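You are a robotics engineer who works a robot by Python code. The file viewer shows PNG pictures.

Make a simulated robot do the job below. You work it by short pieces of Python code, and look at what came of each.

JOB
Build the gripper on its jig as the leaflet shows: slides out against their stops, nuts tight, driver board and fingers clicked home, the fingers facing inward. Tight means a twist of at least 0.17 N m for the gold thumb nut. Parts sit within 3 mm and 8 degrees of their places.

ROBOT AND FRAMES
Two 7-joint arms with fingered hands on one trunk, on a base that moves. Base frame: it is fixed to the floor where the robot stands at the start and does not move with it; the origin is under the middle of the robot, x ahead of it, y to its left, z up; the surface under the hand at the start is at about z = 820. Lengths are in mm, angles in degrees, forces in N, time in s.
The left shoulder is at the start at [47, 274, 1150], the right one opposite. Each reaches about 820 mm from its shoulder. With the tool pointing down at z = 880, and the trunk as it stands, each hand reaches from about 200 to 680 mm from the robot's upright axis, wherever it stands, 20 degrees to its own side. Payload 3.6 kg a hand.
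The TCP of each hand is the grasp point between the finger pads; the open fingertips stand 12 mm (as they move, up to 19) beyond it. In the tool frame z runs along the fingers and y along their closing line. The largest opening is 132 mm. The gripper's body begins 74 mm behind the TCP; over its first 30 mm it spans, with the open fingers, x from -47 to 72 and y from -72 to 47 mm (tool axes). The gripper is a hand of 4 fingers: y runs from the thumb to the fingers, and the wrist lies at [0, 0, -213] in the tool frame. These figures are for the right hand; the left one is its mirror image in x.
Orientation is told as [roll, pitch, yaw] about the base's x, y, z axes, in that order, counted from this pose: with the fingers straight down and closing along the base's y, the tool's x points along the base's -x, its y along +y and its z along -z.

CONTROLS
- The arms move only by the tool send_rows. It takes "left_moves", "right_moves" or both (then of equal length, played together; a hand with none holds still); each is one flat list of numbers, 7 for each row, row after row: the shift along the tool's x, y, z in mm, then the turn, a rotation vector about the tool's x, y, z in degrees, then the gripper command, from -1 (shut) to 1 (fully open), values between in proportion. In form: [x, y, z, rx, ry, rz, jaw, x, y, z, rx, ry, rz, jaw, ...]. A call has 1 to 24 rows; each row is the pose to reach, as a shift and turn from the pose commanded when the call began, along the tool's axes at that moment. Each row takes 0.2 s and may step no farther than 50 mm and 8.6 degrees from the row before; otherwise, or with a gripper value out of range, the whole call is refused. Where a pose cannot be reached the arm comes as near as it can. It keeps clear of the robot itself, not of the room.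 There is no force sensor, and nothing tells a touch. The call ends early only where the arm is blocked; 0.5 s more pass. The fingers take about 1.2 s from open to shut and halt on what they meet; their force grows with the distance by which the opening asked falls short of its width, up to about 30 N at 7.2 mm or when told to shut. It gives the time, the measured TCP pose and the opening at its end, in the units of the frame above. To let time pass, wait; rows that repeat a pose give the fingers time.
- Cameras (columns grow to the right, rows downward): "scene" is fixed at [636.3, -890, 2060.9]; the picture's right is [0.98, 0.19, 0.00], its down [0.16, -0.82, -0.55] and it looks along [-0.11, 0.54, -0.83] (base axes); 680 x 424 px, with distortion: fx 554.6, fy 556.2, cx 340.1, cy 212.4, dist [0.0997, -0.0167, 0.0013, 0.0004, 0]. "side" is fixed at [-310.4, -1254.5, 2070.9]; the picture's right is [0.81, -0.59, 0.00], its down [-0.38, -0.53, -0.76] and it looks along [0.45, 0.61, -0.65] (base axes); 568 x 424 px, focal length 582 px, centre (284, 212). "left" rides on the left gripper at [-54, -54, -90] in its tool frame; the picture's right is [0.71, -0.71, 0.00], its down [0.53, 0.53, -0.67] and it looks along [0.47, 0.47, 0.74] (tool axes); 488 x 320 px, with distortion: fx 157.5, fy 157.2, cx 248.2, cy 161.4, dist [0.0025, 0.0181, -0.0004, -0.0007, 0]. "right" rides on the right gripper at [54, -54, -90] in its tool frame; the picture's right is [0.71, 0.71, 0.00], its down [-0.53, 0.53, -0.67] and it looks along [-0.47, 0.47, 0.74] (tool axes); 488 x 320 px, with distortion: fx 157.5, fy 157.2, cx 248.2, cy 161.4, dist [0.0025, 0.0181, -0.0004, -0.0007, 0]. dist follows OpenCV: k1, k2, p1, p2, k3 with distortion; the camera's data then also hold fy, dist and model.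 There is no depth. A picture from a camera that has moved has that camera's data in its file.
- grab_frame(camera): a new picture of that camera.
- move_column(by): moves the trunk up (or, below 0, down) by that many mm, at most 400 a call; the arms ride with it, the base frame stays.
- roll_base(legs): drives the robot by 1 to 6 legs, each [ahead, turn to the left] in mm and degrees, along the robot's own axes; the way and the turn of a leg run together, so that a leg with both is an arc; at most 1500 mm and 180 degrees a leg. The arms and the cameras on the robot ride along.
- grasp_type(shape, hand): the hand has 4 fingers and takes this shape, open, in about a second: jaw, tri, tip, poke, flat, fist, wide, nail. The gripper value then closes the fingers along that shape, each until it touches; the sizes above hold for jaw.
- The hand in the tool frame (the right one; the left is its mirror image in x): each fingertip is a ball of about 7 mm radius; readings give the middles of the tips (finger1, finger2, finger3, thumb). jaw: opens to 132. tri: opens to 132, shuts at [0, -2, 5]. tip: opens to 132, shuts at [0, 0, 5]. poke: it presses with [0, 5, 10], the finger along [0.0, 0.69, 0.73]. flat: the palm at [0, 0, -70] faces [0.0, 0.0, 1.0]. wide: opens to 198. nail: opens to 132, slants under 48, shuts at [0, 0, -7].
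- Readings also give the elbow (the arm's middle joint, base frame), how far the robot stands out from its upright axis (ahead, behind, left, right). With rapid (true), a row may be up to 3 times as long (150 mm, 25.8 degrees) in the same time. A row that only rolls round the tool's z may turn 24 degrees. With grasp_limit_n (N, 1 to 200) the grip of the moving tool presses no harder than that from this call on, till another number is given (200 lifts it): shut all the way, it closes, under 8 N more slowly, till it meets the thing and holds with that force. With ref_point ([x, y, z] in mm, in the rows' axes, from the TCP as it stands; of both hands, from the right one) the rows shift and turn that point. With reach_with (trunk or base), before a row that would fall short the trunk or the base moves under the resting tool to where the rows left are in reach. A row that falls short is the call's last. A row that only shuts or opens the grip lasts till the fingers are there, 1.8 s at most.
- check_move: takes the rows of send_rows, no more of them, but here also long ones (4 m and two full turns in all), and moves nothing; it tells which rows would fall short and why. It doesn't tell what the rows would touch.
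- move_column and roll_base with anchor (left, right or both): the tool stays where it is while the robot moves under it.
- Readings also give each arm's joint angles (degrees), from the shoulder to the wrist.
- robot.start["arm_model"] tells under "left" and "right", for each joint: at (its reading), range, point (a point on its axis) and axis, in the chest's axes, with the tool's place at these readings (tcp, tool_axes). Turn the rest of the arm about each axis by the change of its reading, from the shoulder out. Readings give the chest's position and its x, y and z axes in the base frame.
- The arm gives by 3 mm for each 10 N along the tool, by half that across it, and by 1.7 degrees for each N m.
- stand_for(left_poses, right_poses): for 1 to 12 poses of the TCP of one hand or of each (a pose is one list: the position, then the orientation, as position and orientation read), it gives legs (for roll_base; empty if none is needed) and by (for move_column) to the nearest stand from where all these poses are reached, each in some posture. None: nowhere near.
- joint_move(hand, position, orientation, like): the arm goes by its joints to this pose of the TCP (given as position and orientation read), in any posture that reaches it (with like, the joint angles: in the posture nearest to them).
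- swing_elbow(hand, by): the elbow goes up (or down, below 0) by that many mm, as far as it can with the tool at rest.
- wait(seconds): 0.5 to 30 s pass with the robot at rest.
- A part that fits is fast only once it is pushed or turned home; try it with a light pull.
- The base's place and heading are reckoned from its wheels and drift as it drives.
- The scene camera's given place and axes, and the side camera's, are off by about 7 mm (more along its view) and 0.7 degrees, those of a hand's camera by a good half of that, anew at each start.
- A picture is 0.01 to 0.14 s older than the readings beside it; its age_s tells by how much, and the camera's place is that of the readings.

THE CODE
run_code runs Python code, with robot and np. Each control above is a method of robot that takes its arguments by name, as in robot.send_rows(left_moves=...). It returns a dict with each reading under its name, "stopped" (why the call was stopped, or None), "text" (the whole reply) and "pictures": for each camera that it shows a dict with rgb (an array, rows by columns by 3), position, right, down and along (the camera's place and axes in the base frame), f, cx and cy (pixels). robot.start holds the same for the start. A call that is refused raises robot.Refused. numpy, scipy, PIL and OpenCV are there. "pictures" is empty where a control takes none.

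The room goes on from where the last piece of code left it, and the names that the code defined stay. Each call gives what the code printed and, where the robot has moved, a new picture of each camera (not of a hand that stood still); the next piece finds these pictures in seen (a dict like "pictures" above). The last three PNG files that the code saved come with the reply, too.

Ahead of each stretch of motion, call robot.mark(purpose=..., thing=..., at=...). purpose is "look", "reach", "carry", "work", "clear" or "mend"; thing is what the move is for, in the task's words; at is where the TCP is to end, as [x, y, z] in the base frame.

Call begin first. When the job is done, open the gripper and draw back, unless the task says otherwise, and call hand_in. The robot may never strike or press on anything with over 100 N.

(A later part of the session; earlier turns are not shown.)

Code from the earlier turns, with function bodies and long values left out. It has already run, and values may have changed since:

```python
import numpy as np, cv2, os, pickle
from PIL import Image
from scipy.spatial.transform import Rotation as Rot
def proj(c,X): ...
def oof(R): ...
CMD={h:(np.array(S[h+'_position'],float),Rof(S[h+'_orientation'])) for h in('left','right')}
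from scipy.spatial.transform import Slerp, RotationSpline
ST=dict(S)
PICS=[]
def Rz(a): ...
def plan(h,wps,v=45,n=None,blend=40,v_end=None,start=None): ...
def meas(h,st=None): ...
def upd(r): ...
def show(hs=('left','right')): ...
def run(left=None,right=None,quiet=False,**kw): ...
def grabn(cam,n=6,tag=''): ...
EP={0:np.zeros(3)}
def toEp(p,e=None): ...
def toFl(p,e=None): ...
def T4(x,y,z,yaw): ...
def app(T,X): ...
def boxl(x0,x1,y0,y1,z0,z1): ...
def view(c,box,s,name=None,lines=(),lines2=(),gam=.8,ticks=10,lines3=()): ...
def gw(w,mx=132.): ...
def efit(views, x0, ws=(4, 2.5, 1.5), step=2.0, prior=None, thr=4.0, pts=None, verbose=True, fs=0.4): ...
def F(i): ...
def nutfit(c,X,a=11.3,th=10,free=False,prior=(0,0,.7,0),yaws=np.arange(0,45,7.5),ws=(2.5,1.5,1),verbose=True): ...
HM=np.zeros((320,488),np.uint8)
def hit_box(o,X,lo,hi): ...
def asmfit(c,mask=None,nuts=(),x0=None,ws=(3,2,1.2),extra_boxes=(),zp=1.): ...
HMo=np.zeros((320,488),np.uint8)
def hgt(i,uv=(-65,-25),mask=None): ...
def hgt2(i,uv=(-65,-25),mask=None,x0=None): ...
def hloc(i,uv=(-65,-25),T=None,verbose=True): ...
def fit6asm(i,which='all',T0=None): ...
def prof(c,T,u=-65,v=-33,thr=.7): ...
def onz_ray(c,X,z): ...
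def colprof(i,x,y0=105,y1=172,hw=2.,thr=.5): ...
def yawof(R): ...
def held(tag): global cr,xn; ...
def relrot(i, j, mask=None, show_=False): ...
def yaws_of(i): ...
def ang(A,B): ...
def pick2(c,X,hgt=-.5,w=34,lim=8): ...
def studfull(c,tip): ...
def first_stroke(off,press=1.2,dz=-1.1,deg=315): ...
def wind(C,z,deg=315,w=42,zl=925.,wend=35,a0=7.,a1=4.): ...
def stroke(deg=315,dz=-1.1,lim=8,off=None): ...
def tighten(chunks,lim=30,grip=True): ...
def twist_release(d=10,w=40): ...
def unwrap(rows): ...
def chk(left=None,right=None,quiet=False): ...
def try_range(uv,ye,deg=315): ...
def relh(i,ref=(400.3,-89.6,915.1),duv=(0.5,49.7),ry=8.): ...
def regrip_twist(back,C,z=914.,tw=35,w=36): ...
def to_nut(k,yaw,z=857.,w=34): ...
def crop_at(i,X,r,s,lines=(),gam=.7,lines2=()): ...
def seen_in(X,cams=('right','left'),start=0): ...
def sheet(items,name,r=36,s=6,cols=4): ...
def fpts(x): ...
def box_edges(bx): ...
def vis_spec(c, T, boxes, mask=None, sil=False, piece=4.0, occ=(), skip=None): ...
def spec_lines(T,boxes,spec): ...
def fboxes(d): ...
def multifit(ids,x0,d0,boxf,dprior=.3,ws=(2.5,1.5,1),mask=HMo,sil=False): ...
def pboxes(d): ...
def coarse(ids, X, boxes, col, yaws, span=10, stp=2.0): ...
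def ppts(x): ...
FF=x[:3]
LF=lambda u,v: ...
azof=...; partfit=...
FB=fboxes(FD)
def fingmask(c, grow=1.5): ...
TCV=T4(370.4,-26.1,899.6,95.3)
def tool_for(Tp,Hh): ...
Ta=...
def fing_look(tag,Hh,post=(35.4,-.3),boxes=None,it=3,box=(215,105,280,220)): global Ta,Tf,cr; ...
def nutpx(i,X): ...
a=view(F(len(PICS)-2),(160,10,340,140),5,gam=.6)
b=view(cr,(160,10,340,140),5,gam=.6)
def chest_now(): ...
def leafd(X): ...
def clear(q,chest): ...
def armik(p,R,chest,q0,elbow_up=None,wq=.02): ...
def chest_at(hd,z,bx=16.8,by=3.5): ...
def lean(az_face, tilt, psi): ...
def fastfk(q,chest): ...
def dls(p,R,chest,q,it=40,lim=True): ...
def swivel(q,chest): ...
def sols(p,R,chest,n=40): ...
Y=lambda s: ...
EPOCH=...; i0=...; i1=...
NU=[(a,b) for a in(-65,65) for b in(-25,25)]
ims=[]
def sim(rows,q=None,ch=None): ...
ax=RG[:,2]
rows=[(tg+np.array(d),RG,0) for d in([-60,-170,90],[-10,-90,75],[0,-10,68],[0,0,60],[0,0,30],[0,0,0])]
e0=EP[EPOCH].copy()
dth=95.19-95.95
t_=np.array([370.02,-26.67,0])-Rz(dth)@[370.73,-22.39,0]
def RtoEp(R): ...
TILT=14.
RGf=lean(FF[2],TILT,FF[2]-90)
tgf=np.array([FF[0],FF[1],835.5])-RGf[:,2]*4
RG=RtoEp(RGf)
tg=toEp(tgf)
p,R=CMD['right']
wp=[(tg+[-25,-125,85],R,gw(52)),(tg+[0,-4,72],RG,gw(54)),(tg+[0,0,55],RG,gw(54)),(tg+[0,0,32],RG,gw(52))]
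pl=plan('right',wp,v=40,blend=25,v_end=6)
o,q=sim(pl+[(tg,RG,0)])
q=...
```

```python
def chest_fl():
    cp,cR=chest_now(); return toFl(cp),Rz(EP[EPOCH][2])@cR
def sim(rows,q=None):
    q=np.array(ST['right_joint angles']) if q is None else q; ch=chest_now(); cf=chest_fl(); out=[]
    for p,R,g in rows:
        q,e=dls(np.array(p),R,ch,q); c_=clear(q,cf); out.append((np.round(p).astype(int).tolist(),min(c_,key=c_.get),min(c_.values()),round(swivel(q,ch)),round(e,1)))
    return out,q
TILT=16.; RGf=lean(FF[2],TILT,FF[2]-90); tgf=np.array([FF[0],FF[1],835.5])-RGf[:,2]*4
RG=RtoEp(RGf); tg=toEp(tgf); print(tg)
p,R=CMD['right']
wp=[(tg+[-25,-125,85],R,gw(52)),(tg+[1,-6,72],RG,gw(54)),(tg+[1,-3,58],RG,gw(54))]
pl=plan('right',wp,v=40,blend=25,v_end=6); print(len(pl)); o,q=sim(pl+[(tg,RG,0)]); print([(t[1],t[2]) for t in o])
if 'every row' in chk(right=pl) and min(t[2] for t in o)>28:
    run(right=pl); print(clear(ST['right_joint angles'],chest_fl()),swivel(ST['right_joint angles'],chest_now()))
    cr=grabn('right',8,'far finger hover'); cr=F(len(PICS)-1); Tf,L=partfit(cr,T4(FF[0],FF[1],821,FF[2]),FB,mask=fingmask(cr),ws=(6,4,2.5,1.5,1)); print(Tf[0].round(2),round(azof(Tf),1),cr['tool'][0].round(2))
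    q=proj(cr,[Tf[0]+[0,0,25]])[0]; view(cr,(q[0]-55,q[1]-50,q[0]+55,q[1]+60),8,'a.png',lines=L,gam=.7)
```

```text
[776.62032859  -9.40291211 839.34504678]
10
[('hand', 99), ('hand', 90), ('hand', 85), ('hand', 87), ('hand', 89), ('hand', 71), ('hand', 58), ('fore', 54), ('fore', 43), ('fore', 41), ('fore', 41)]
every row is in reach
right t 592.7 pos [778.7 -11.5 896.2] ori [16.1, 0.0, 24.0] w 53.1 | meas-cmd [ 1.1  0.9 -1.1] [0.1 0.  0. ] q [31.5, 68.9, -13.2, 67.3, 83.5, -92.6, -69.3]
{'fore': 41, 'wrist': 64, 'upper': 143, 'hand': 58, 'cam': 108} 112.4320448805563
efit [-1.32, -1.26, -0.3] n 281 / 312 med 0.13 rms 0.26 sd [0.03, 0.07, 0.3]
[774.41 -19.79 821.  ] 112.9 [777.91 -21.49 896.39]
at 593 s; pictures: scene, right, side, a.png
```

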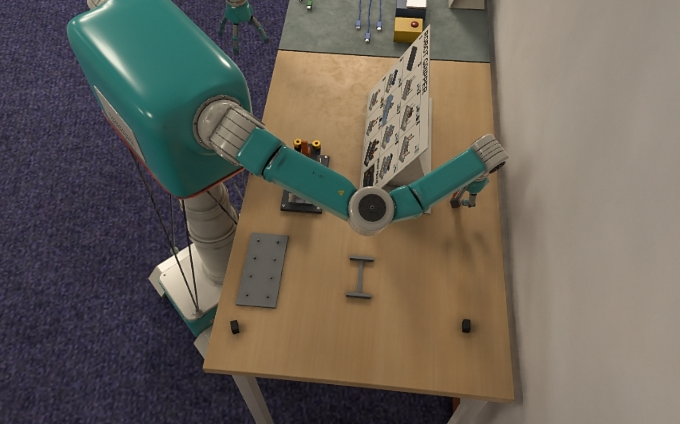

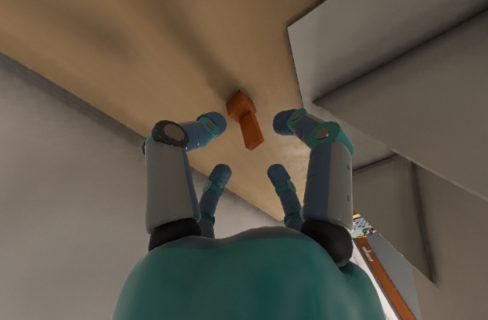

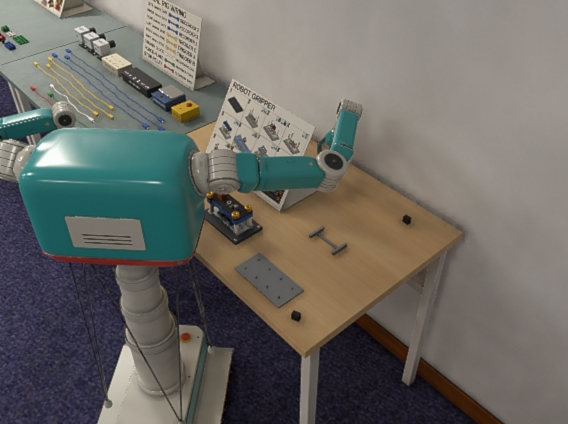

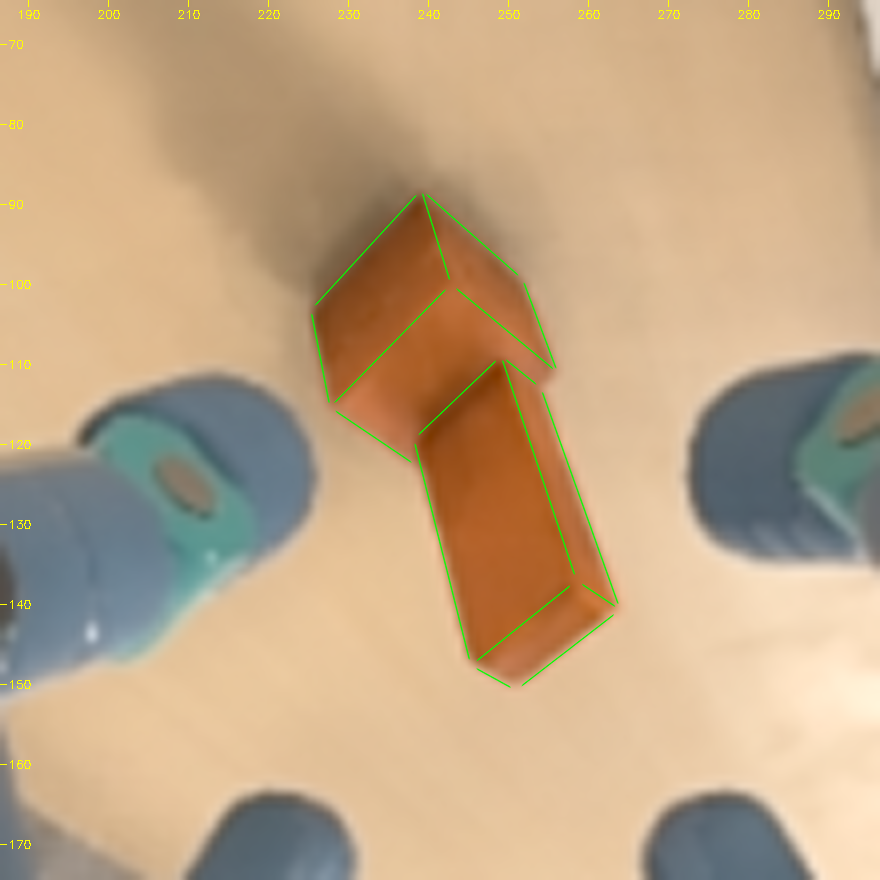

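```python
RGf=lean(azof(Tf),TILT,azof(Tf)-90); tgf=np.array([Tf[0][0],Tf[0][1],835.3])-RGf[:,2]*5; RG=RtoEp(RGf); tg=toEp(tgf)+[-.5,-.4,.9]; Tf0=Tf
p,R=CMD['right']; print((tg-p).round(1))
run(right=[(tg+[0,0,45],RG,gw(52)),(tg+[0,0,27],RG,gw(48)),(tg+[0,0,12],RG,gw(42)),(tg+[0,0,3],RG,gw(38)),(tg,RG,gw(36))])
cr=grabn('right',8,'far finger ready'); cr=F(len(PICS)-1); Tf,L=partfit(cr,Tf0,FB,mask=fingmask(cr)); tp,tR=cr['tool']
o=Rz(-azof(Tf))@(tp+tR[:,2]*5-Tf[0]); print('ring centre in the part frame',o.round(2),clear(ST['right_joint angles'],chest_fl()))
if np.hypot(o[0],o[1])<1.6 and 12.5<o[2]<16.5:
    p,R=CMD['right']; run(right=[(p,R,-1),(p,R,-1)],grasp_limit_n=8); print(ST['right_fingertips'])
    cr=grabn('right',8,'far finger gripped'); cr=F(len(PICS)-1); tp,tR=cr['tool']
    for k in range(2): Tf,L=partfit(cr,Tf,FB,mask=fingmask(cr,0.5),dof=6,prior=np.array([0,0,0,.3,.1,.1]))
    H2=(tR.T@(Tf[0]-tp),tR.T@Tf[1]); print(Tf[0].round(2),Tf[1][:,2].round(3),H2[0].round(2))
view(cr,(205,105,305,220),8,'a.png',lines=L,gam=.7);
```

```text
[ -2.7   1.1 -56.3]
right t 594.1 pos [775.8 -10.  837.8] ori [16.0, 0.0, 23.6] w 35.1 | meas-cmd [ 0.9  1.3 -3.2] [ 0.   0.  -0.1] q [28.9, 64.5, -14.7, 64.4, 80.6, -86.9, -71.5]
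efit [-0.1, -2.16, 0.46] n 231 / 287 med 0.23 rms 0.33 sd [0.03, 0.08, 0.26]
ring centre in the part frame [ 2.48 -1.81 12.13] {'fore': 41, 'wrist': 63, 'upper': 134, 'hand': 67, 'cam': 132}
at 594 s; pictures: scene, right, side, a.png
```

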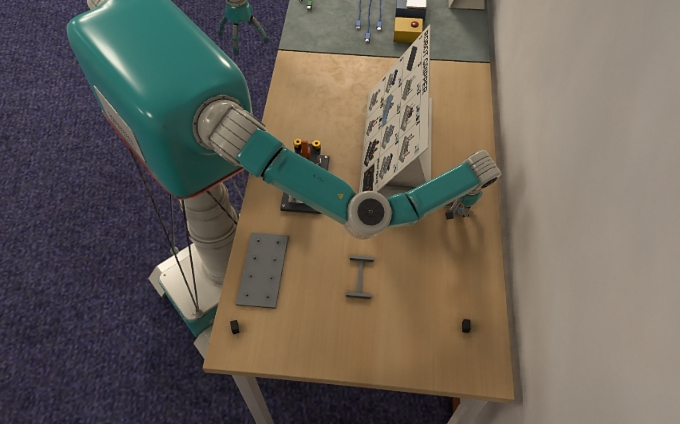

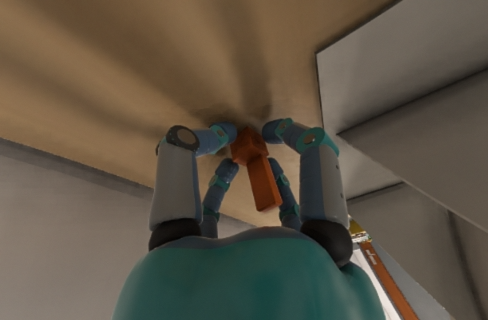

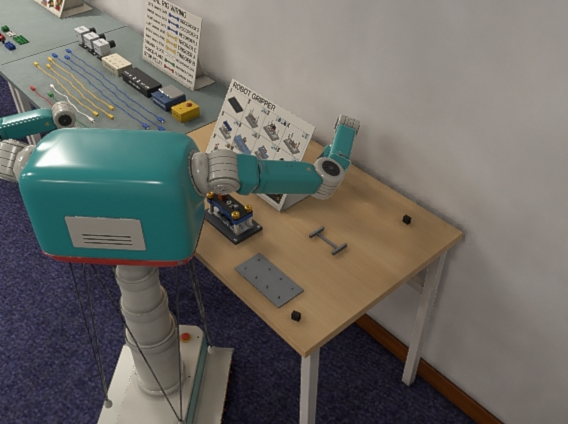

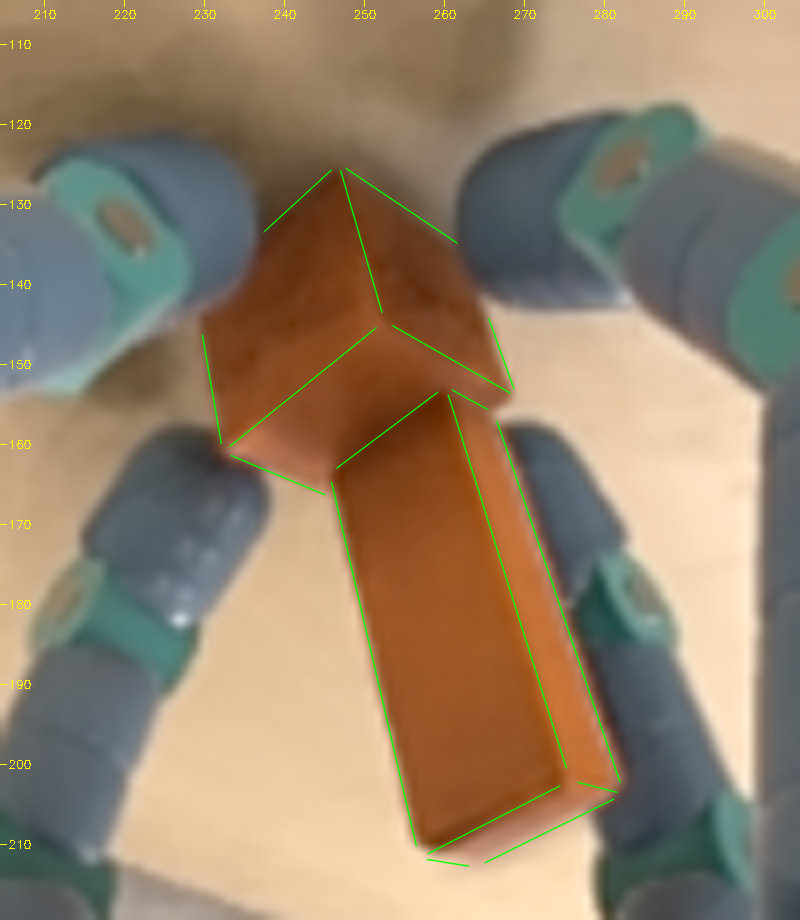

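```python
for k in range(2): Tf,L=partfit(cr,Tf,FB,mask=fingmask(cr,.5),dof=4)
o=Rz(-azof(Tf))@(tp+tR[:,2]*5-Tf[0]); print(Tf[0].round(2),'ring centre in the part frame',o.round(2)); print(ST['right_fingertips'])
T6_,L6=partfit(cr,Tf,FB,mask=fingmask(cr,.5),dof=6); print(T6_[0].round(2),T6_[1][:,2].round(3))
view(cr,(205,105,305,220),8,'a.png',lines=L,gam=.6);
```

```text
efit [0.02, 0.13, -0.05, -0.08] n 239 / 292 med 0.24 rms 0.35 sd [0.04, 0.17, 0.26, 0.12]
efit [0.01, 0.08, 0.02, -0.11] n 237 / 295 med 0.21 rms 0.33 sd [0.04, 0.17, 0.27, 0.11]
[774.35 -21.75 820.82] ring centre in the part frame [ 2.3  -1.69 12.31]
[[23.0, 0.1, 5.4], [-0.6, 23.2, 5.0], [-23.2, -0.8, 4.9], [0.0, -23.7, 4.6]]
efit [0.12, -0.07, -0.38, 0.08, -0.17, -0.21] n 246 / 293 med 0.25 rms 0.37 sd [0.07, 0.18, 0.31, 0.15, 0.46, 0.11]
[774.46 -21.82 820.9 ] [-0.004  0.003  1.   ]
at 594 s; pictures: a.png
```

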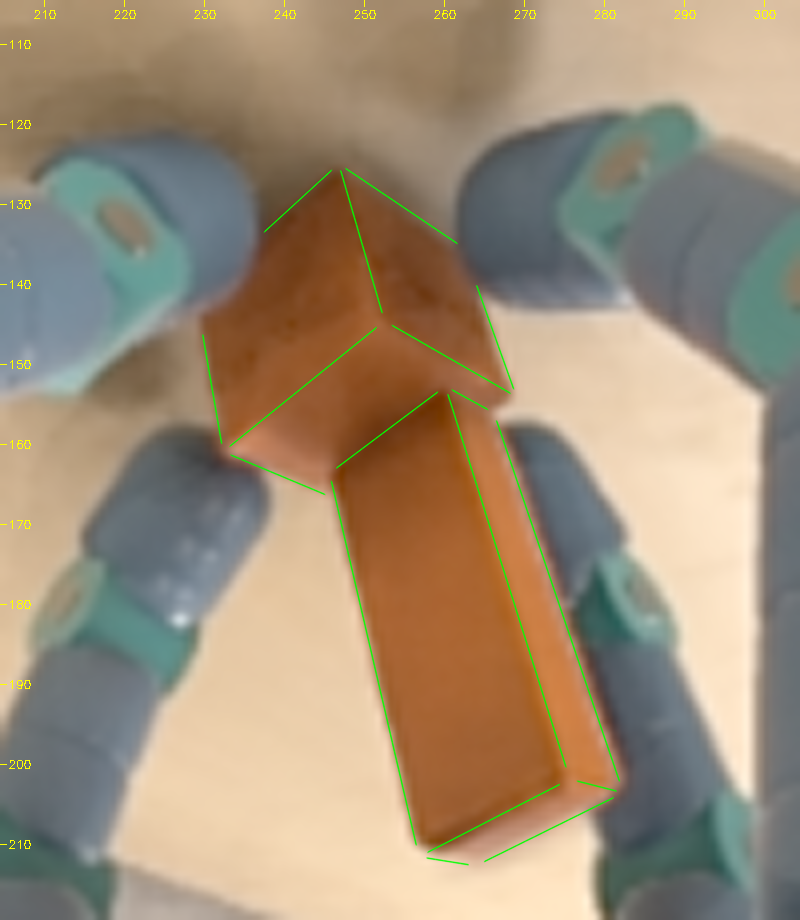

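```python
p,R=CMD['right']; d=Rz(azof(Tf)-EP[EPOCH][2])@(np.array([0,0,14.8])-o)*.8; print(d.round(2)); p=p+d
run(right=[(p,R,gw(35)),(p,R,-1),(p,R,-1)],grasp_limit_n=8); print(ST['right_fingertips'])
cr=grabn('right',8,'far finger gripped'); cr=F(len(PICS)-1); tp,tR=cr['tool']
for k in range(3): Tf,L=partfit(cr,Tf,FB,mask=fingmask(cr,0.5),dof=6,prior=np.array([0,0,0,.3,.1,.1]))
H2=(tR.T@(Tf[0]-tp),tR.T@Tf[1]); print(Tf[0].round(2),Tf[1][:,2].round(3),H2[0].round(2),'ring',(Tf[1].T@(tp+tR[:,2]*5-Tf[0])).round(2))
view(cr,(205,105,305,220),8,'a.png',lines=L,gam=.6);
```

```text
[-0.48 -2.23  1.99]
right t 595.6 pos [777.  -13.2 839.6] ori [16.0, 0.0, 23.6] w 17.1 | meas-cmd [ 2.6  0.4 -3.4] [ 0.   0.  -0.1] q [28.4, 65.0, -14.4, 65.1, 80.9, -87.1, -71.3]
[[15.0, -0.2, 5.1], [0.3, 15.4, 5.0], [-14.8, -0.1, 5.0], [-0.7, -14.7, 5.2]]
efit [0.22, 1.09, 0.42, 1.49, 6.76, 1.19] n 194 / 234 med 0.13 rms 0.28 sd [0.1, 0.2, 0.32, 0.15, 0.42, 0.14]
efit [-0.25, -1.23, 0.19, 0.63, -1.11, 0.24] n 181 / 233 med 0.15 rms 0.34 sd [0.11, 0.28, 0.32, 0.21, 0.42, 0.13]
efit [0.17, 0.76, -0.1, -0.41, 0.66, -0.18] n 182 / 232 med 0.15 rms 0.31 sd [0.1, 0.24, 0.32, 0.17, 0.43, 0.13]
[774.48 -21.13 822.52] [ 0.022 -0.11   0.994] [ 0.1  -3.02 17.86] ring [ 0.81 -0.41 13.18]
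at 596 s; pictures: scene, right, side, a.png
```

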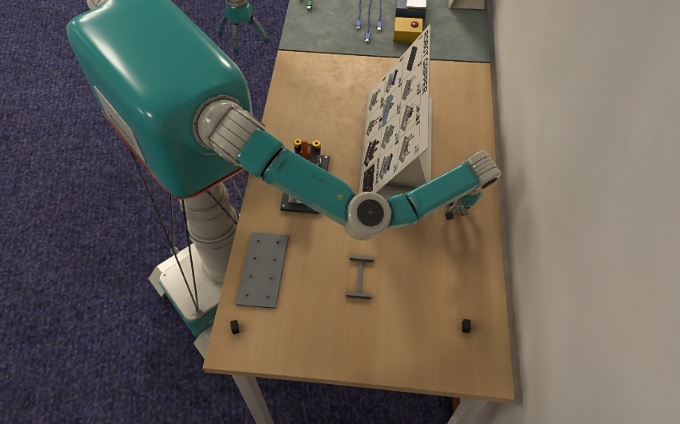

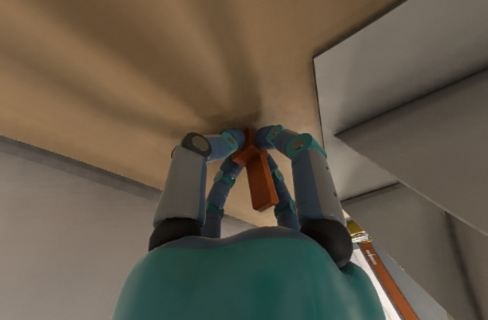

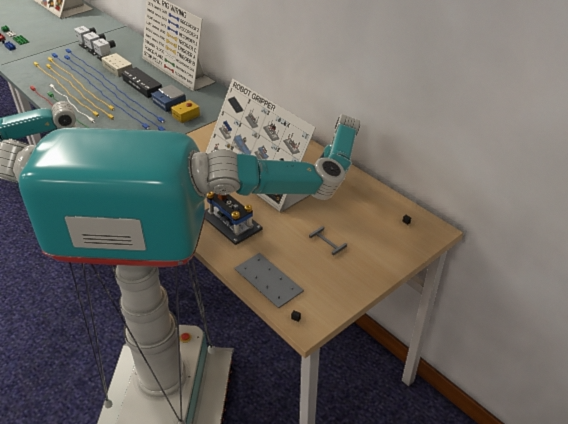

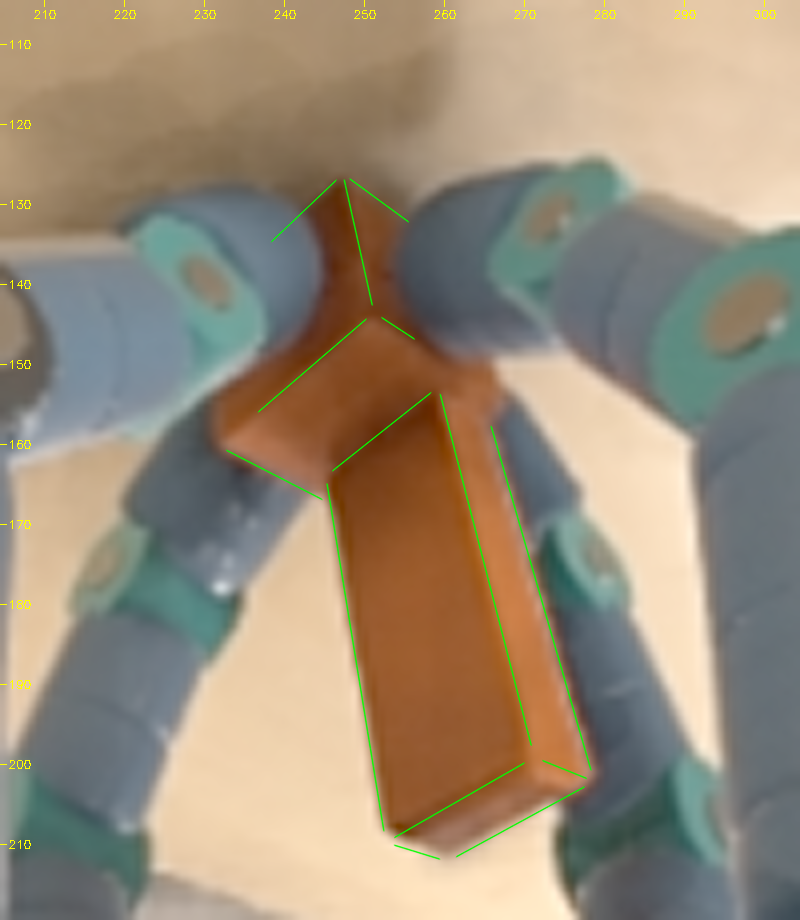

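```python
PB=app(TCV,[-35.4,.3,13.4]); eB,RB=tool_for(T4(PB[0],PB[1],925,95.3),H2); print(eB.round(1),oof(RB).round(1))
robot.mark(purpose='carry',thing='orange finger',at=[float(eB[0]),float(eB[1]),918.])
p,R=CMD['right']; up=plan('right',[(p+[0,-1,16],R,-1)],v=10)
pl=up+plan('right',[(p+[0,-25,55],R,-1),(p+[-25,-135,85],R,-1),(toEp([560,-205,968]),RtoEp(RB),-1)],v=42,blend=30,start=up[-1]); o,q=sim(pl); print([(t[1],t[2]) for t in o],q.round())
if 'every row' in chk(right=pl) and min(t[2] for t in o)>30:
    run(right=pl); print(ST['right_fingertips']); c0=grabn('right',6,'before turn back'); i0=len(PICS)-1
    r=robot.roll_base(legs=[[0,-39]],anchor='right'); upd(r); print(r['stopped'],ST['robot x, y, heading'],ST['chest position'])
    EPOCH+=1; EP[EPOCH]=EP[EPOCH-1].copy()
    for h in('left','right'): CMD[h]=meas(h)
    show(); c1=grabn('right',6,'after turn back'); i1=len(PICS)-1; ims=[]; TT_=[]
    for i in(i0,i1):
        T,L=asmfit(F(i),mask=HM,nuts=NU,ws=(7,5,3,2,1.2),zp=3); TT_.append(T); ims.append(view(F(i),(300,10,488,200),4.5,lines=L,gam=.6))
    Image.fromarray(np.hstack(ims)).save('a.png')
```

```text
[373.9 -61.4 943.1] [9.7 1.3 4.2]
[('fore', 42), ('fore', 41), ('fore', 41), ('fore', 40), ('fore', 45), ('hand', 58), ('hand', 62), ('hand', 74), ('hand', 86), ('hand', 76), ('hand', 65), ('hand', 64), ('hand', 73), ('hand', 84), ('hand', 91)] [-49.  68.  58. 129.  96. -95. -34.]
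every row is in reach
right t 599.1 pos [ 562.4 -196.4  968.2] ori [9.5, 1.4, 5.0] w 17.1 | meas-cmd [-0.6  1.4  0.2] [-0.2  0.1  0. ] q [-45.8, 67.1, 57.4, 129.5, 95.3, -98.7, -32.8]
[[15.0, -0.2, 5.1], [-0.5, 13.5, 5.4], [-15.6, -0.3, 5.1], [0.1, -14.3, 5.0]]
None [37.5, -11.5, 36.5] [40.5, -3.4, 1153.6]
left t 602.3 pos [175.2 433.3 881.6] ori [0.0, -0.1, 165.5] w 132.0 | meas-cmd [0. 0. 0.] [0. 0. 0.] q [49.1, 63.2, -51.2, 122.5, -103.9, 93.4, 103.9]
right t 602.3 pos [ 563.3 -199.2  965.4] ori [9.5, 1.3, 4.7] w 18.1 | meas-cmd [0. 0. 0.] [0. 0. 0.] q [-24.9, 95.9, 25.0, 119.3, 102.4, -79.0, -34.3]
efit [371.11, -27.54, 899.44, 95.08] n 411 / 429 med 0.18 rms 0.31 sd [0.08, 0.15, 0.15, 0.04]
efit [370.66, -28.84, 898.26, 94.95] n 410 / 429 med 0.12 rms 0.31 sd [0.1, 0.17, 0.18, 0.04]
at 602 s; pictures: scene, right, left, side, a.png
```

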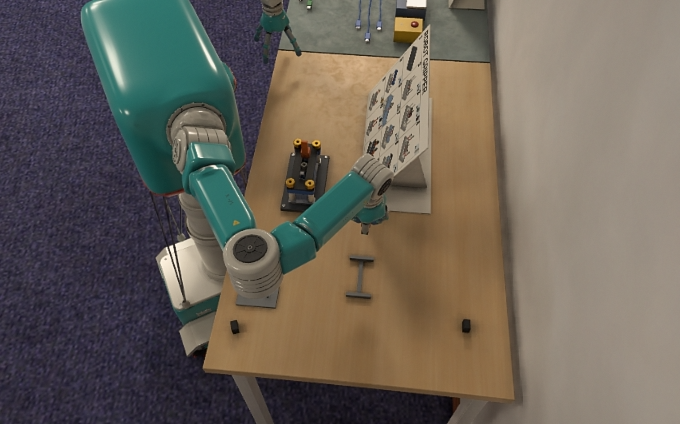

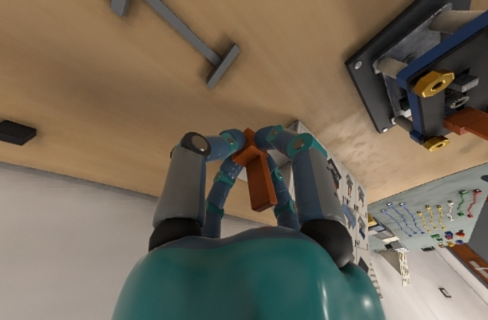

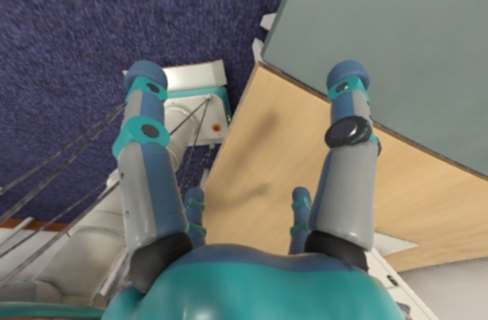

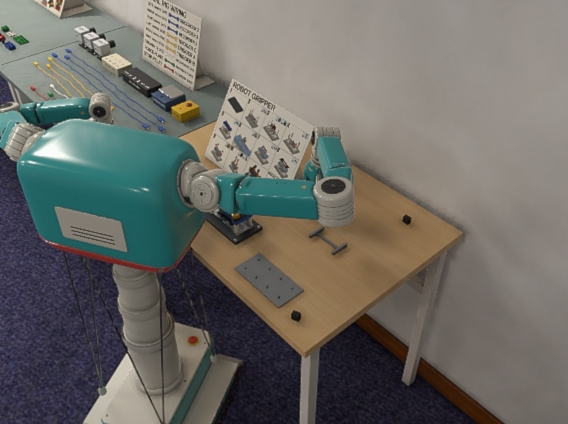

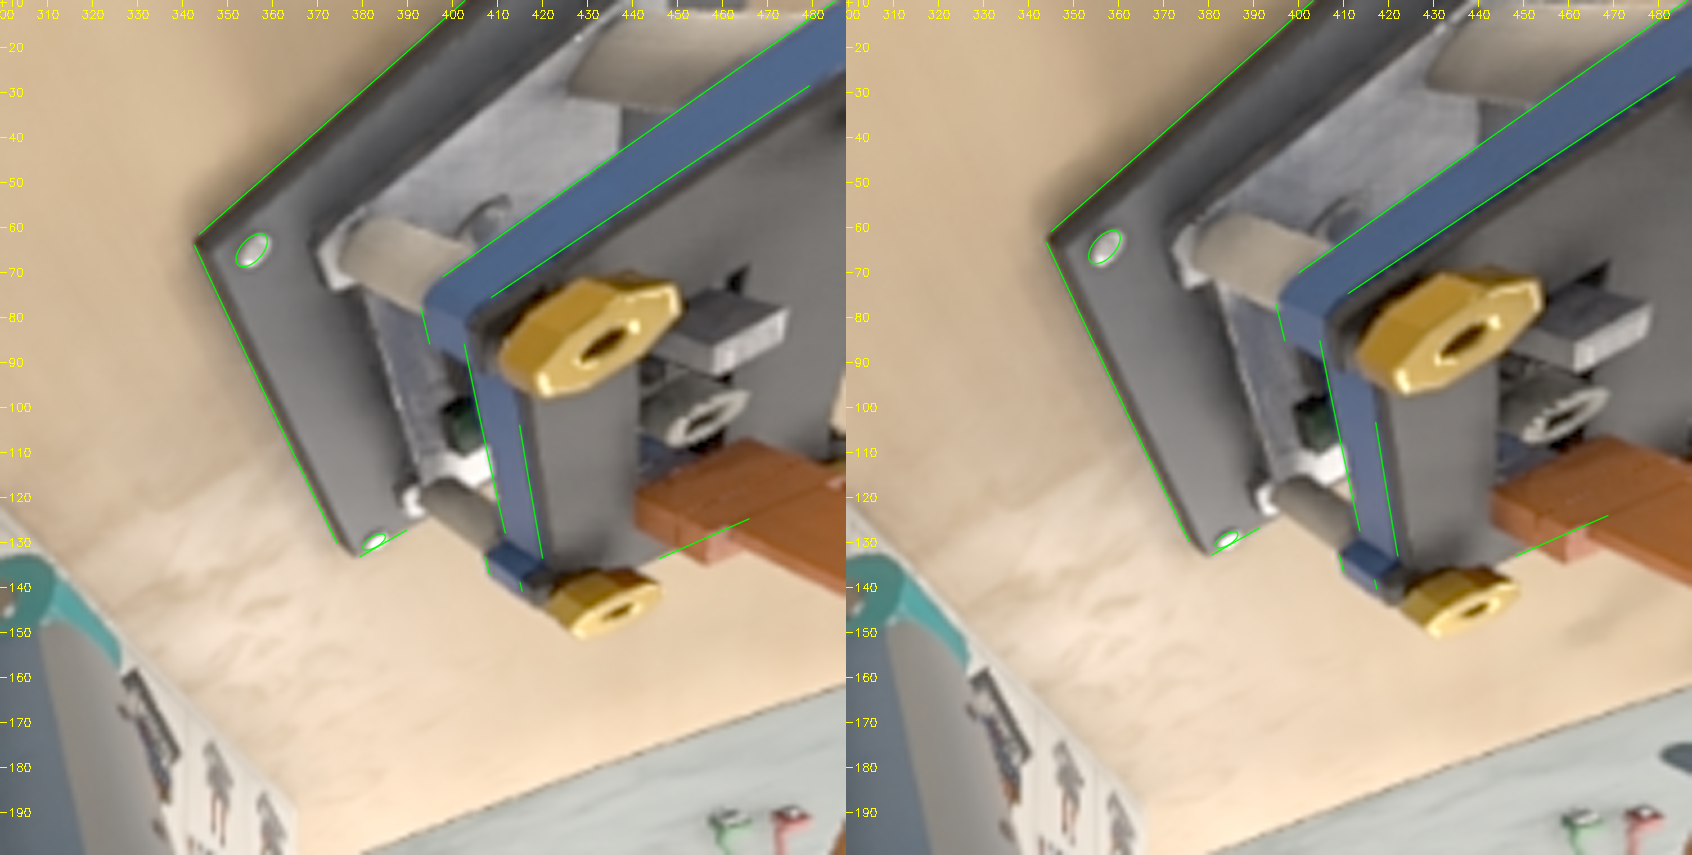

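```python
print(r['text']); print({k:v for k,v in r.items() if k not in('text','pictures')}.get('cut short'))
```

```text
t: 602.3
left_position: [175.2, 433.3, 881.6]
left_orientation: [0.0, -0.1, 165.5]
left_grip_width: 132.0
left_shape: jaw
left_fingertips: [[-73.4, -0.1, 5.8], [0.3, 71.8, 6.6], [73.3, -0.2, 5.2], [-0.7, -72.4, 5.7]]
left_joint angles: [49.1, 63.2, -51.2, 122.5, -103.9, 93.4, 103.9]
left_elbow: [-89.6, 545.5, 1082.8]
right_position: [563.3, -199.2, 965.4]
right_orientation: [9.5, 1.3, 4.7]
right_grip_width: 18.1
right_shape: jaw
right_fingertips: [[15.0, -0.2, 5.1], [-0.5, 13.5, 5.4], [-15.6, -0.3, 5.1], [0.1, -14.3, 5.0]]
right_joint angles: [-24.9, 95.9, 25.0, 119.3, 102.4, -79.0, -34.3]
right_elbow: [406.1, -474.6, 1192.4]
trunk travel left (down, up): [-431.0, 245.0]
robot x, y, heading: [37.5, -11.5, 36.5]
stands out: [442.0, 261.0, 589.0, 660.0]
chest position: [40.5, -3.4, 1153.6]
chest axes: [[0.804, 0.594, -0.0272], [-0.5942, 0.8043, 0.0], [0.0219, 0.0162, 0.9996]]
cut short: leg 1
leg 1
at 602 s; pictures: none, as the robot has not moved
```

```python
r=robot.roll_base(legs=[[0,-25]]); upd(r); print(r['stopped'],r.get('cut short'),ST['robot x, y, heading'],ST['chest position'])
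EPOCH+=1; EP[EPOCH]=np.zeros(3)
for h in('left','right'): CMD[h]=meas(h)
show(); print(ST['right_fingertips'],ST['right_elbow'])
c1=grabn('right',6,'after turn back'); i1=len(PICS)-1; T,L=asmfit(F(i1),mask=HM,nuts=NU,ws=(7,5,3,2,1.2),zp=3); view(F(i1),(200,60,488,320),3.5,'a.png',lines=L,gam=.6);
```

```text
None None [32.7, 10.6, 10.0] [40.3, 12.4, 1154.6]
left t 604.6 pos [355.7 341.7 879.1] ori [0.1, -0.4, 138.8] w 132.0 | meas-cmd [0. 0. 0.] [0. 0. 0.] q [49.1, 63.0, -51.3, 122.5, -104.0, 93.5, 104.0]
right t 604.6 pos [ 419.5 -397.1  965.9] ori [9.4, 1.4, -21.9] w 17.4 | meas-cmd [0. 0. 0.] [0. 0. 0.] q [-24.9, 95.7, 25.1, 119.3, 102.3, -79.2, -34.4]
[[15.0, -0.2, 5.1], [-0.5, 13.5, 5.4], [-15.6, -0.3, 5.1], [0.1, -14.3, 5.0]] [154.3, -568.4, 1194.1]
efit [370.25, -29.36, 899.0, 94.78] n 308 / 347 med 0.2 rms 0.41 sd [0.12, 0.45, 0.27, 0.1]
at 605 s; pictures: scene, right, left, side, a.png
```

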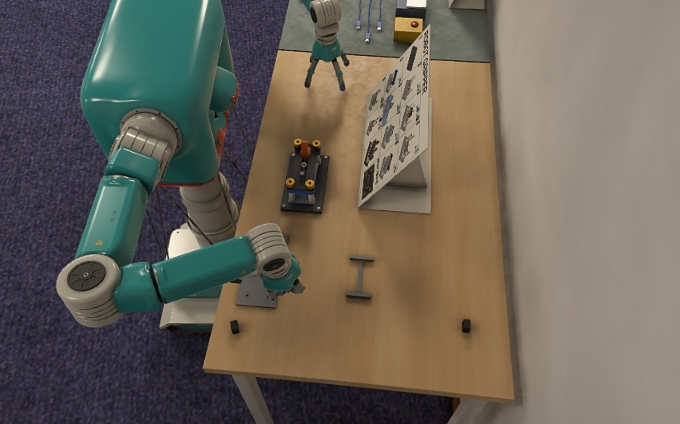

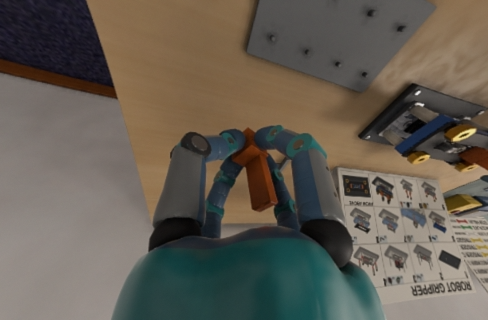

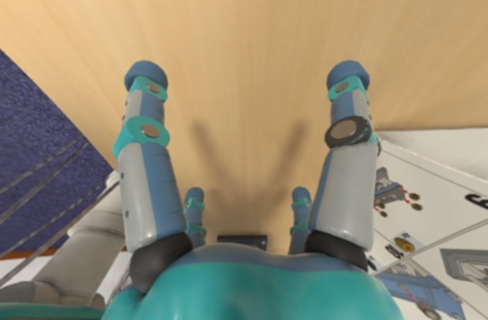

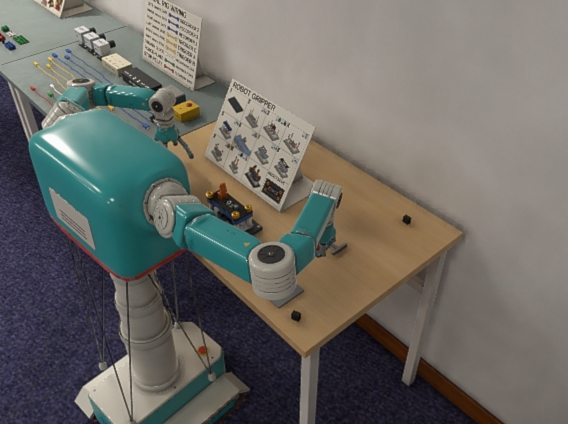

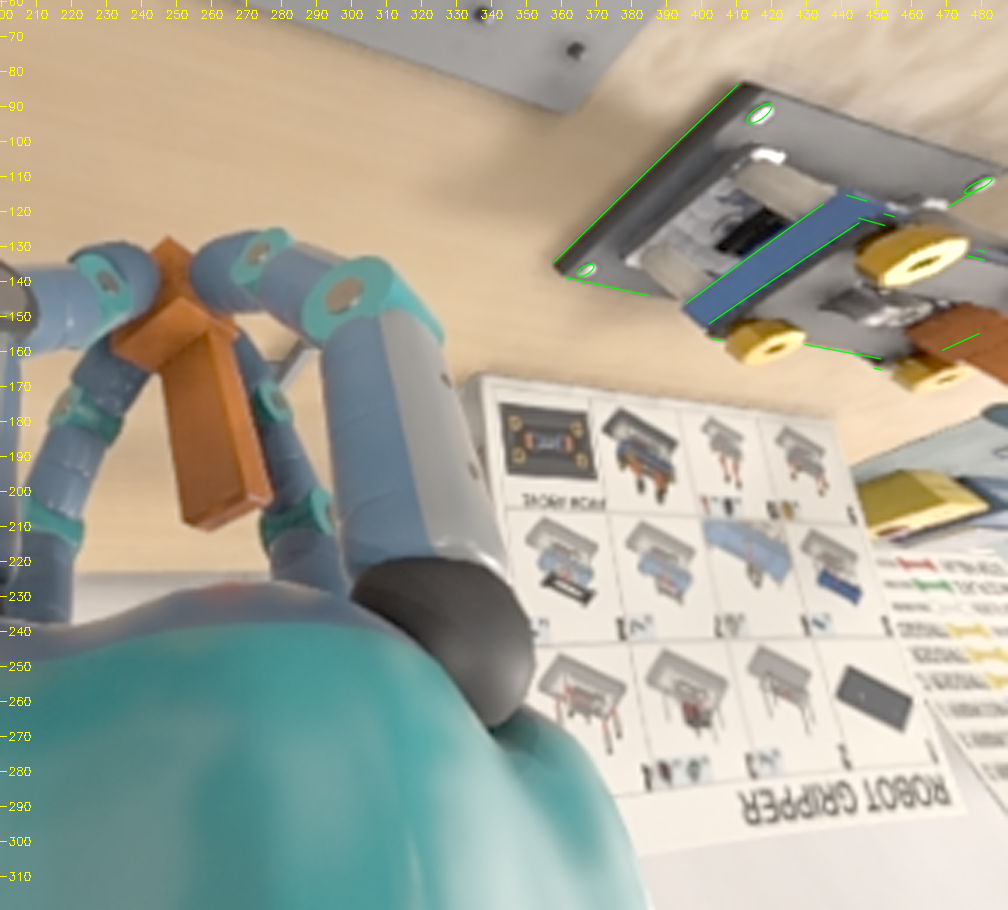

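```python
EP[EPOCH]=np.array([-.1,.03,.5]); cr=F(i1); tp,tR=cr['tool']; Tf=(tp+tR@H2[0],tR@H2[1])
for k in range(3): Tf,L=partfit(cr,Tf,FB,mask=fingmask(cr,0.5),dof=6,prior=np.array([0,0,0,.3,.1,.1]))
H2=(tR.T@(Tf[0]-tp),tR.T@Tf[1]); eB,RB=tool_for(T4(PB[0],PB[1],924,95.3),H2); print(H2[0].round(2),eB.round(1),oof(RB).round(1))
e=toEp(eB); Re=RtoEp(RB); p,R=CMD['right']; sl=Slerp([0,1],Rot.from_matrix(np.array([R,Re])))
pl=plan('right',[([422,-210,964],sl(.7).as_matrix(),-1),([e[0],e[1],960],Re,-1),(e,Re,-1)],v=44,blend=20,v_end=4); o,q=sim(pl); print(q.round(),[t[4] for t in o])
if 'every row' in chk(right=pl):
    run(right=pl); print(ST['right_fingertips']); H2=fing_look('finger 2 over post',H2,box=(205,95,295,220))
    pb=[app(Ta,l) for l in boxl(-40.4,-30.4,-4.7,5.3,-5.2,13.4)]
    a=view(cr,(225,100,275,150),14,lines2=pb,gam=.55); b=view(cr,(225,100,275,150),14,gam=.5); Image.fromarray(np.hstack([a,b])).save('b.png')
```

```text
efit [0.43, 0.17, 0.03, -0.49, 0.23, 0.7] n 196 / 229 med 0.13 rms 0.23 sd [0.15, 0.13, 0.34, 0.15, 0.26, 0.3]
efit [-0.02, -0.02, -0.04, 0.03, -0.0, -0.03] n 193 / 228 med 0.15 rms 0.25 sd [0.15, 0.13, 0.34, 0.15, 0.27, 0.3]
efit [-0.21, -0.16, 0.01, 0.16, -0.2, 0.27] n 194 / 227 med 0.15 rms 0.34 sd [0.16, 0.13, 0.33, 0.17, 0.26, 0.29]
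[-0.09 -3.   18.16] [373.4 -61.6 942.4] [10.   0.4  4.2]
[-66. 147.  71. 126. 102. -49.  -1.] [np.float64(0.0), np.float64(0.0), np.float64(0.0), np.float64(0.0), np.float64(0.0), np.float64(0.7), np.float64(4.3), np.float64(30.6), np.float64(65.8), np.float64(82.6), np.float64(84.9)]
every row is in reach
right t 607.9 pos [374.7 -67.3 941.7] ori [10.0, 0.5, 3.6] w 18.1 | meas-cmd [ 1.7 -2.5 -0.7] [ 0.   0.1 -0.1] q [58.8, 47.0, -49.8, 132.4, 80.9, -97.2, 6.5]
[[15.0, -0.2, 5.1], [-0.5, 13.5, 5.4], [-14.8, -0.5, 4.4], [0.1, -14.3, 5.0]]
efit [-0.98, -1.29, -0.39, 1.48, 0.3, 0.51] n 184 / 239 med 0.21 rms 0.4 sd [0.13, 0.17, 0.38, 0.2, 0.33, 0.2]
efit [1.02, 1.74, 0.2, -1.68, 1.19, -0.65] n 186 / 238 med 0.22 rms 0.38 sd [0.13, 0.16, 0.42, 0.17, 0.34, 0.21]
efit [0.15, 0.4, 0.32, 0.01, 0.98, -0.43] n 196 / 239 med 0.23 rms 0.34 sd [0.13, 0.16, 0.41, 0.17, 0.33, 0.21]
efit [370.25, -24.29, 898.54, 96.04] n 193 / 224 med 0.26 rms 0.49 sd [0.1, 0.08, 0.24, 0.07]
256 z 922.9 in assembly frame [-38.59  -0.31  24.36] up [-0.043  0.013  0.999] az -0.7 in tool [-0.35 -2.23 18.5 ] [ 0.02   0.131 -0.991]
at 608 s; pictures: scene, right, side, a.png, b.png
```

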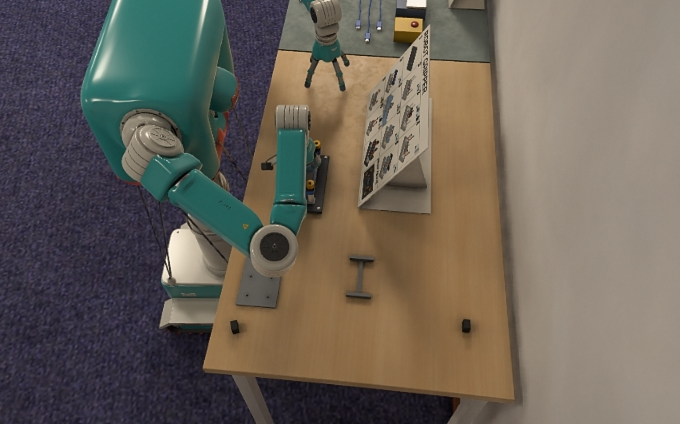

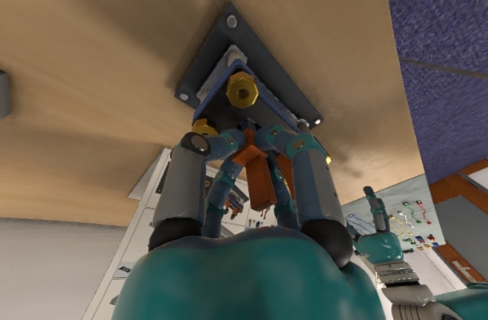

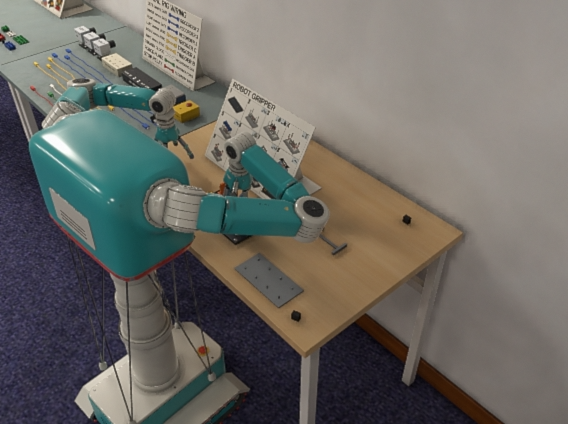

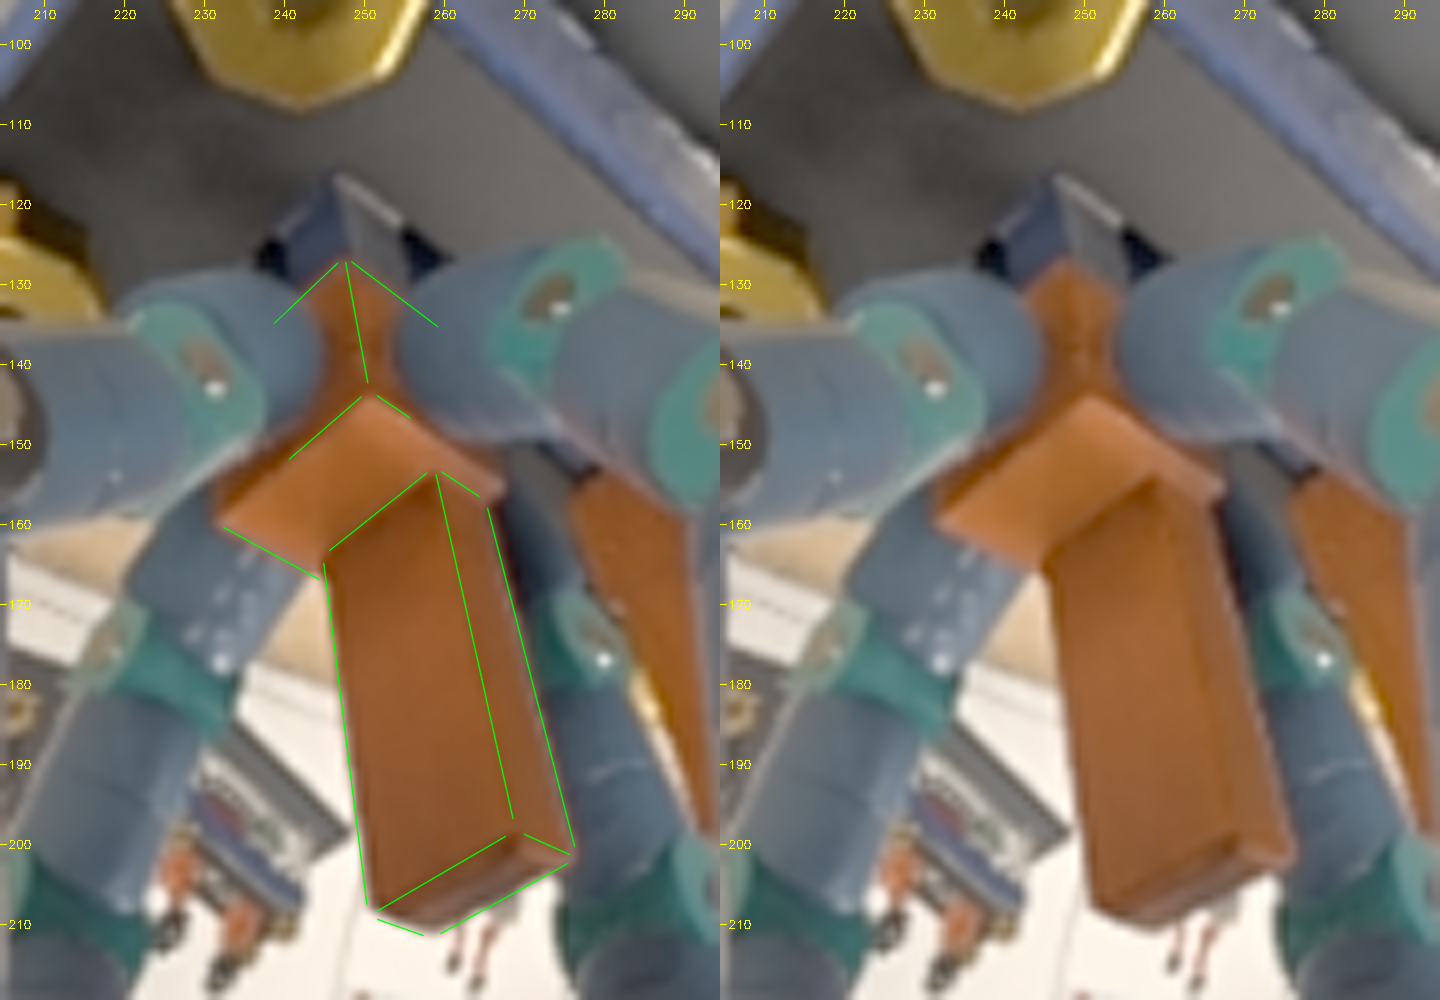

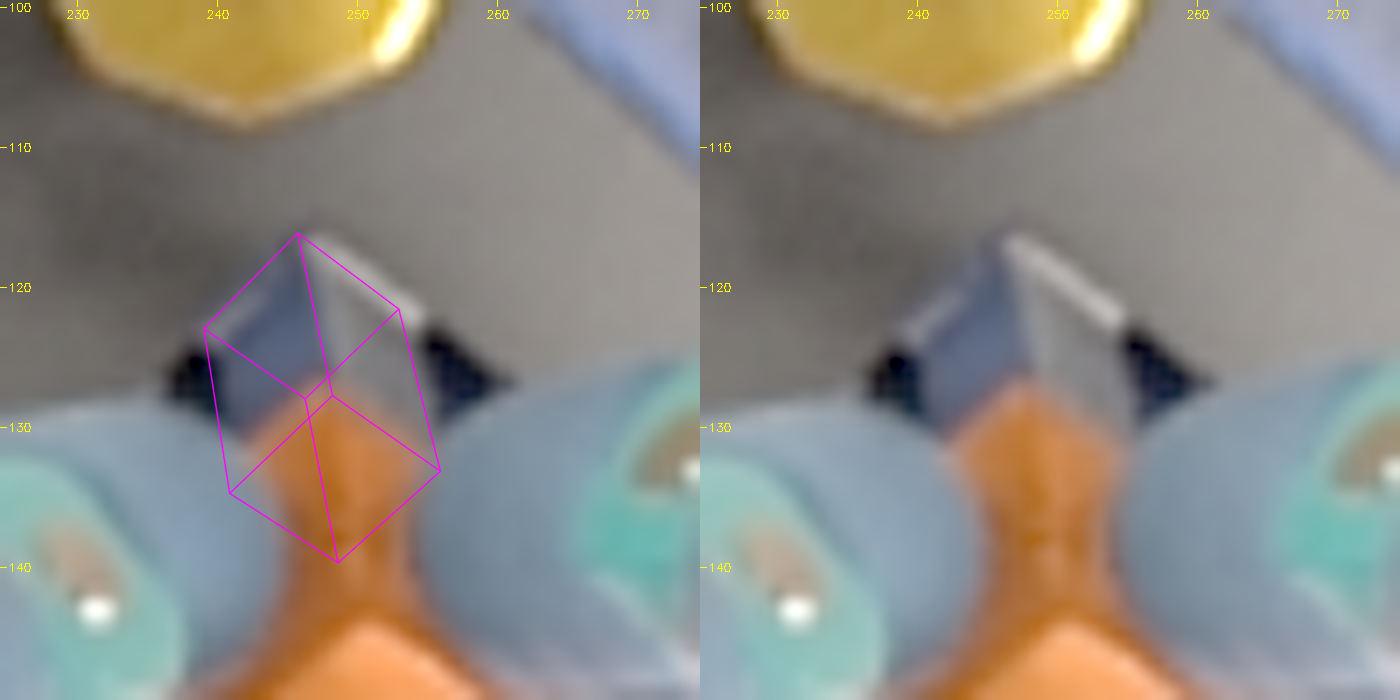

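```python
def postfit(c,X,az,zc=899.6):
    o=Rz(-az)@(np.array(c['position'])-X); sx,sy=np.sign(o[:2])
    def f(x):
        T=T4(x[0],x[1],zc,az); n=np.array([5*sx,5*sy]); l=np.array([-5*sx,5*sy]); r_=np.array([5*sx,-5*sy])
        return [app(T,np.array(s)) for s in([[*n,-4],[*n,8]],[[*l,-2],[*l,4]],[[*r_,-2],[*r_,4]],[[*(n*.85+l*.15),-5.2],[*(n*.15+l*.85),-5.2]],[[*(n*.85+r_*.15),-5.2],[*(n*.15+r_*.85),-5.2]])]
    x=efit([(c,f)],X[:2],ws=(1.5,1.2,1),step=.5); return x,f(x)
X=app(Ta,[-35.4,.3,0]); X=onz_ray(cr,X+[0,0,0],899.6); xp,Lp=postfit(cr,X+np.array([.5,.5,0]),95.6)
xn1,Ln=nutfit(cr,app(TCV,[-65,25,15.5]),a=11,th=10.5,prior=(0,0,.2,0))
print('post',xp,'post-nut in u,v',(Rz(-95.3)@np.r_[xp-xn1[:2],0]).round(2),'finger',Tf[0].round(2),'post-finger',(xp-Tf[0][:2]).round(2),Tf[1][:,2].round(3),azof(Tf))
view(cr,(220,70,275,150),11,'a.png',lines=Lp+Ln,gam=.55);
```

```text
efit [373.73, -58.23] n 68 / 76 med 0.15 rms 0.18 sd [0.08, 0.14]
nut [351.57 -92.9  915.18  24.74] yaw mod 45 24.7 err 0.11
post [373.72957189 -58.23290161] post-nut in u,v [ 32.47 -25.27   0.  ] finger [374.62 -62.63 922.9 ] post-finger [-0.89  4.4 ] [-0.008 -0.044  0.999] 95.37794694570174
at 608 s; pictures: a.png
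```

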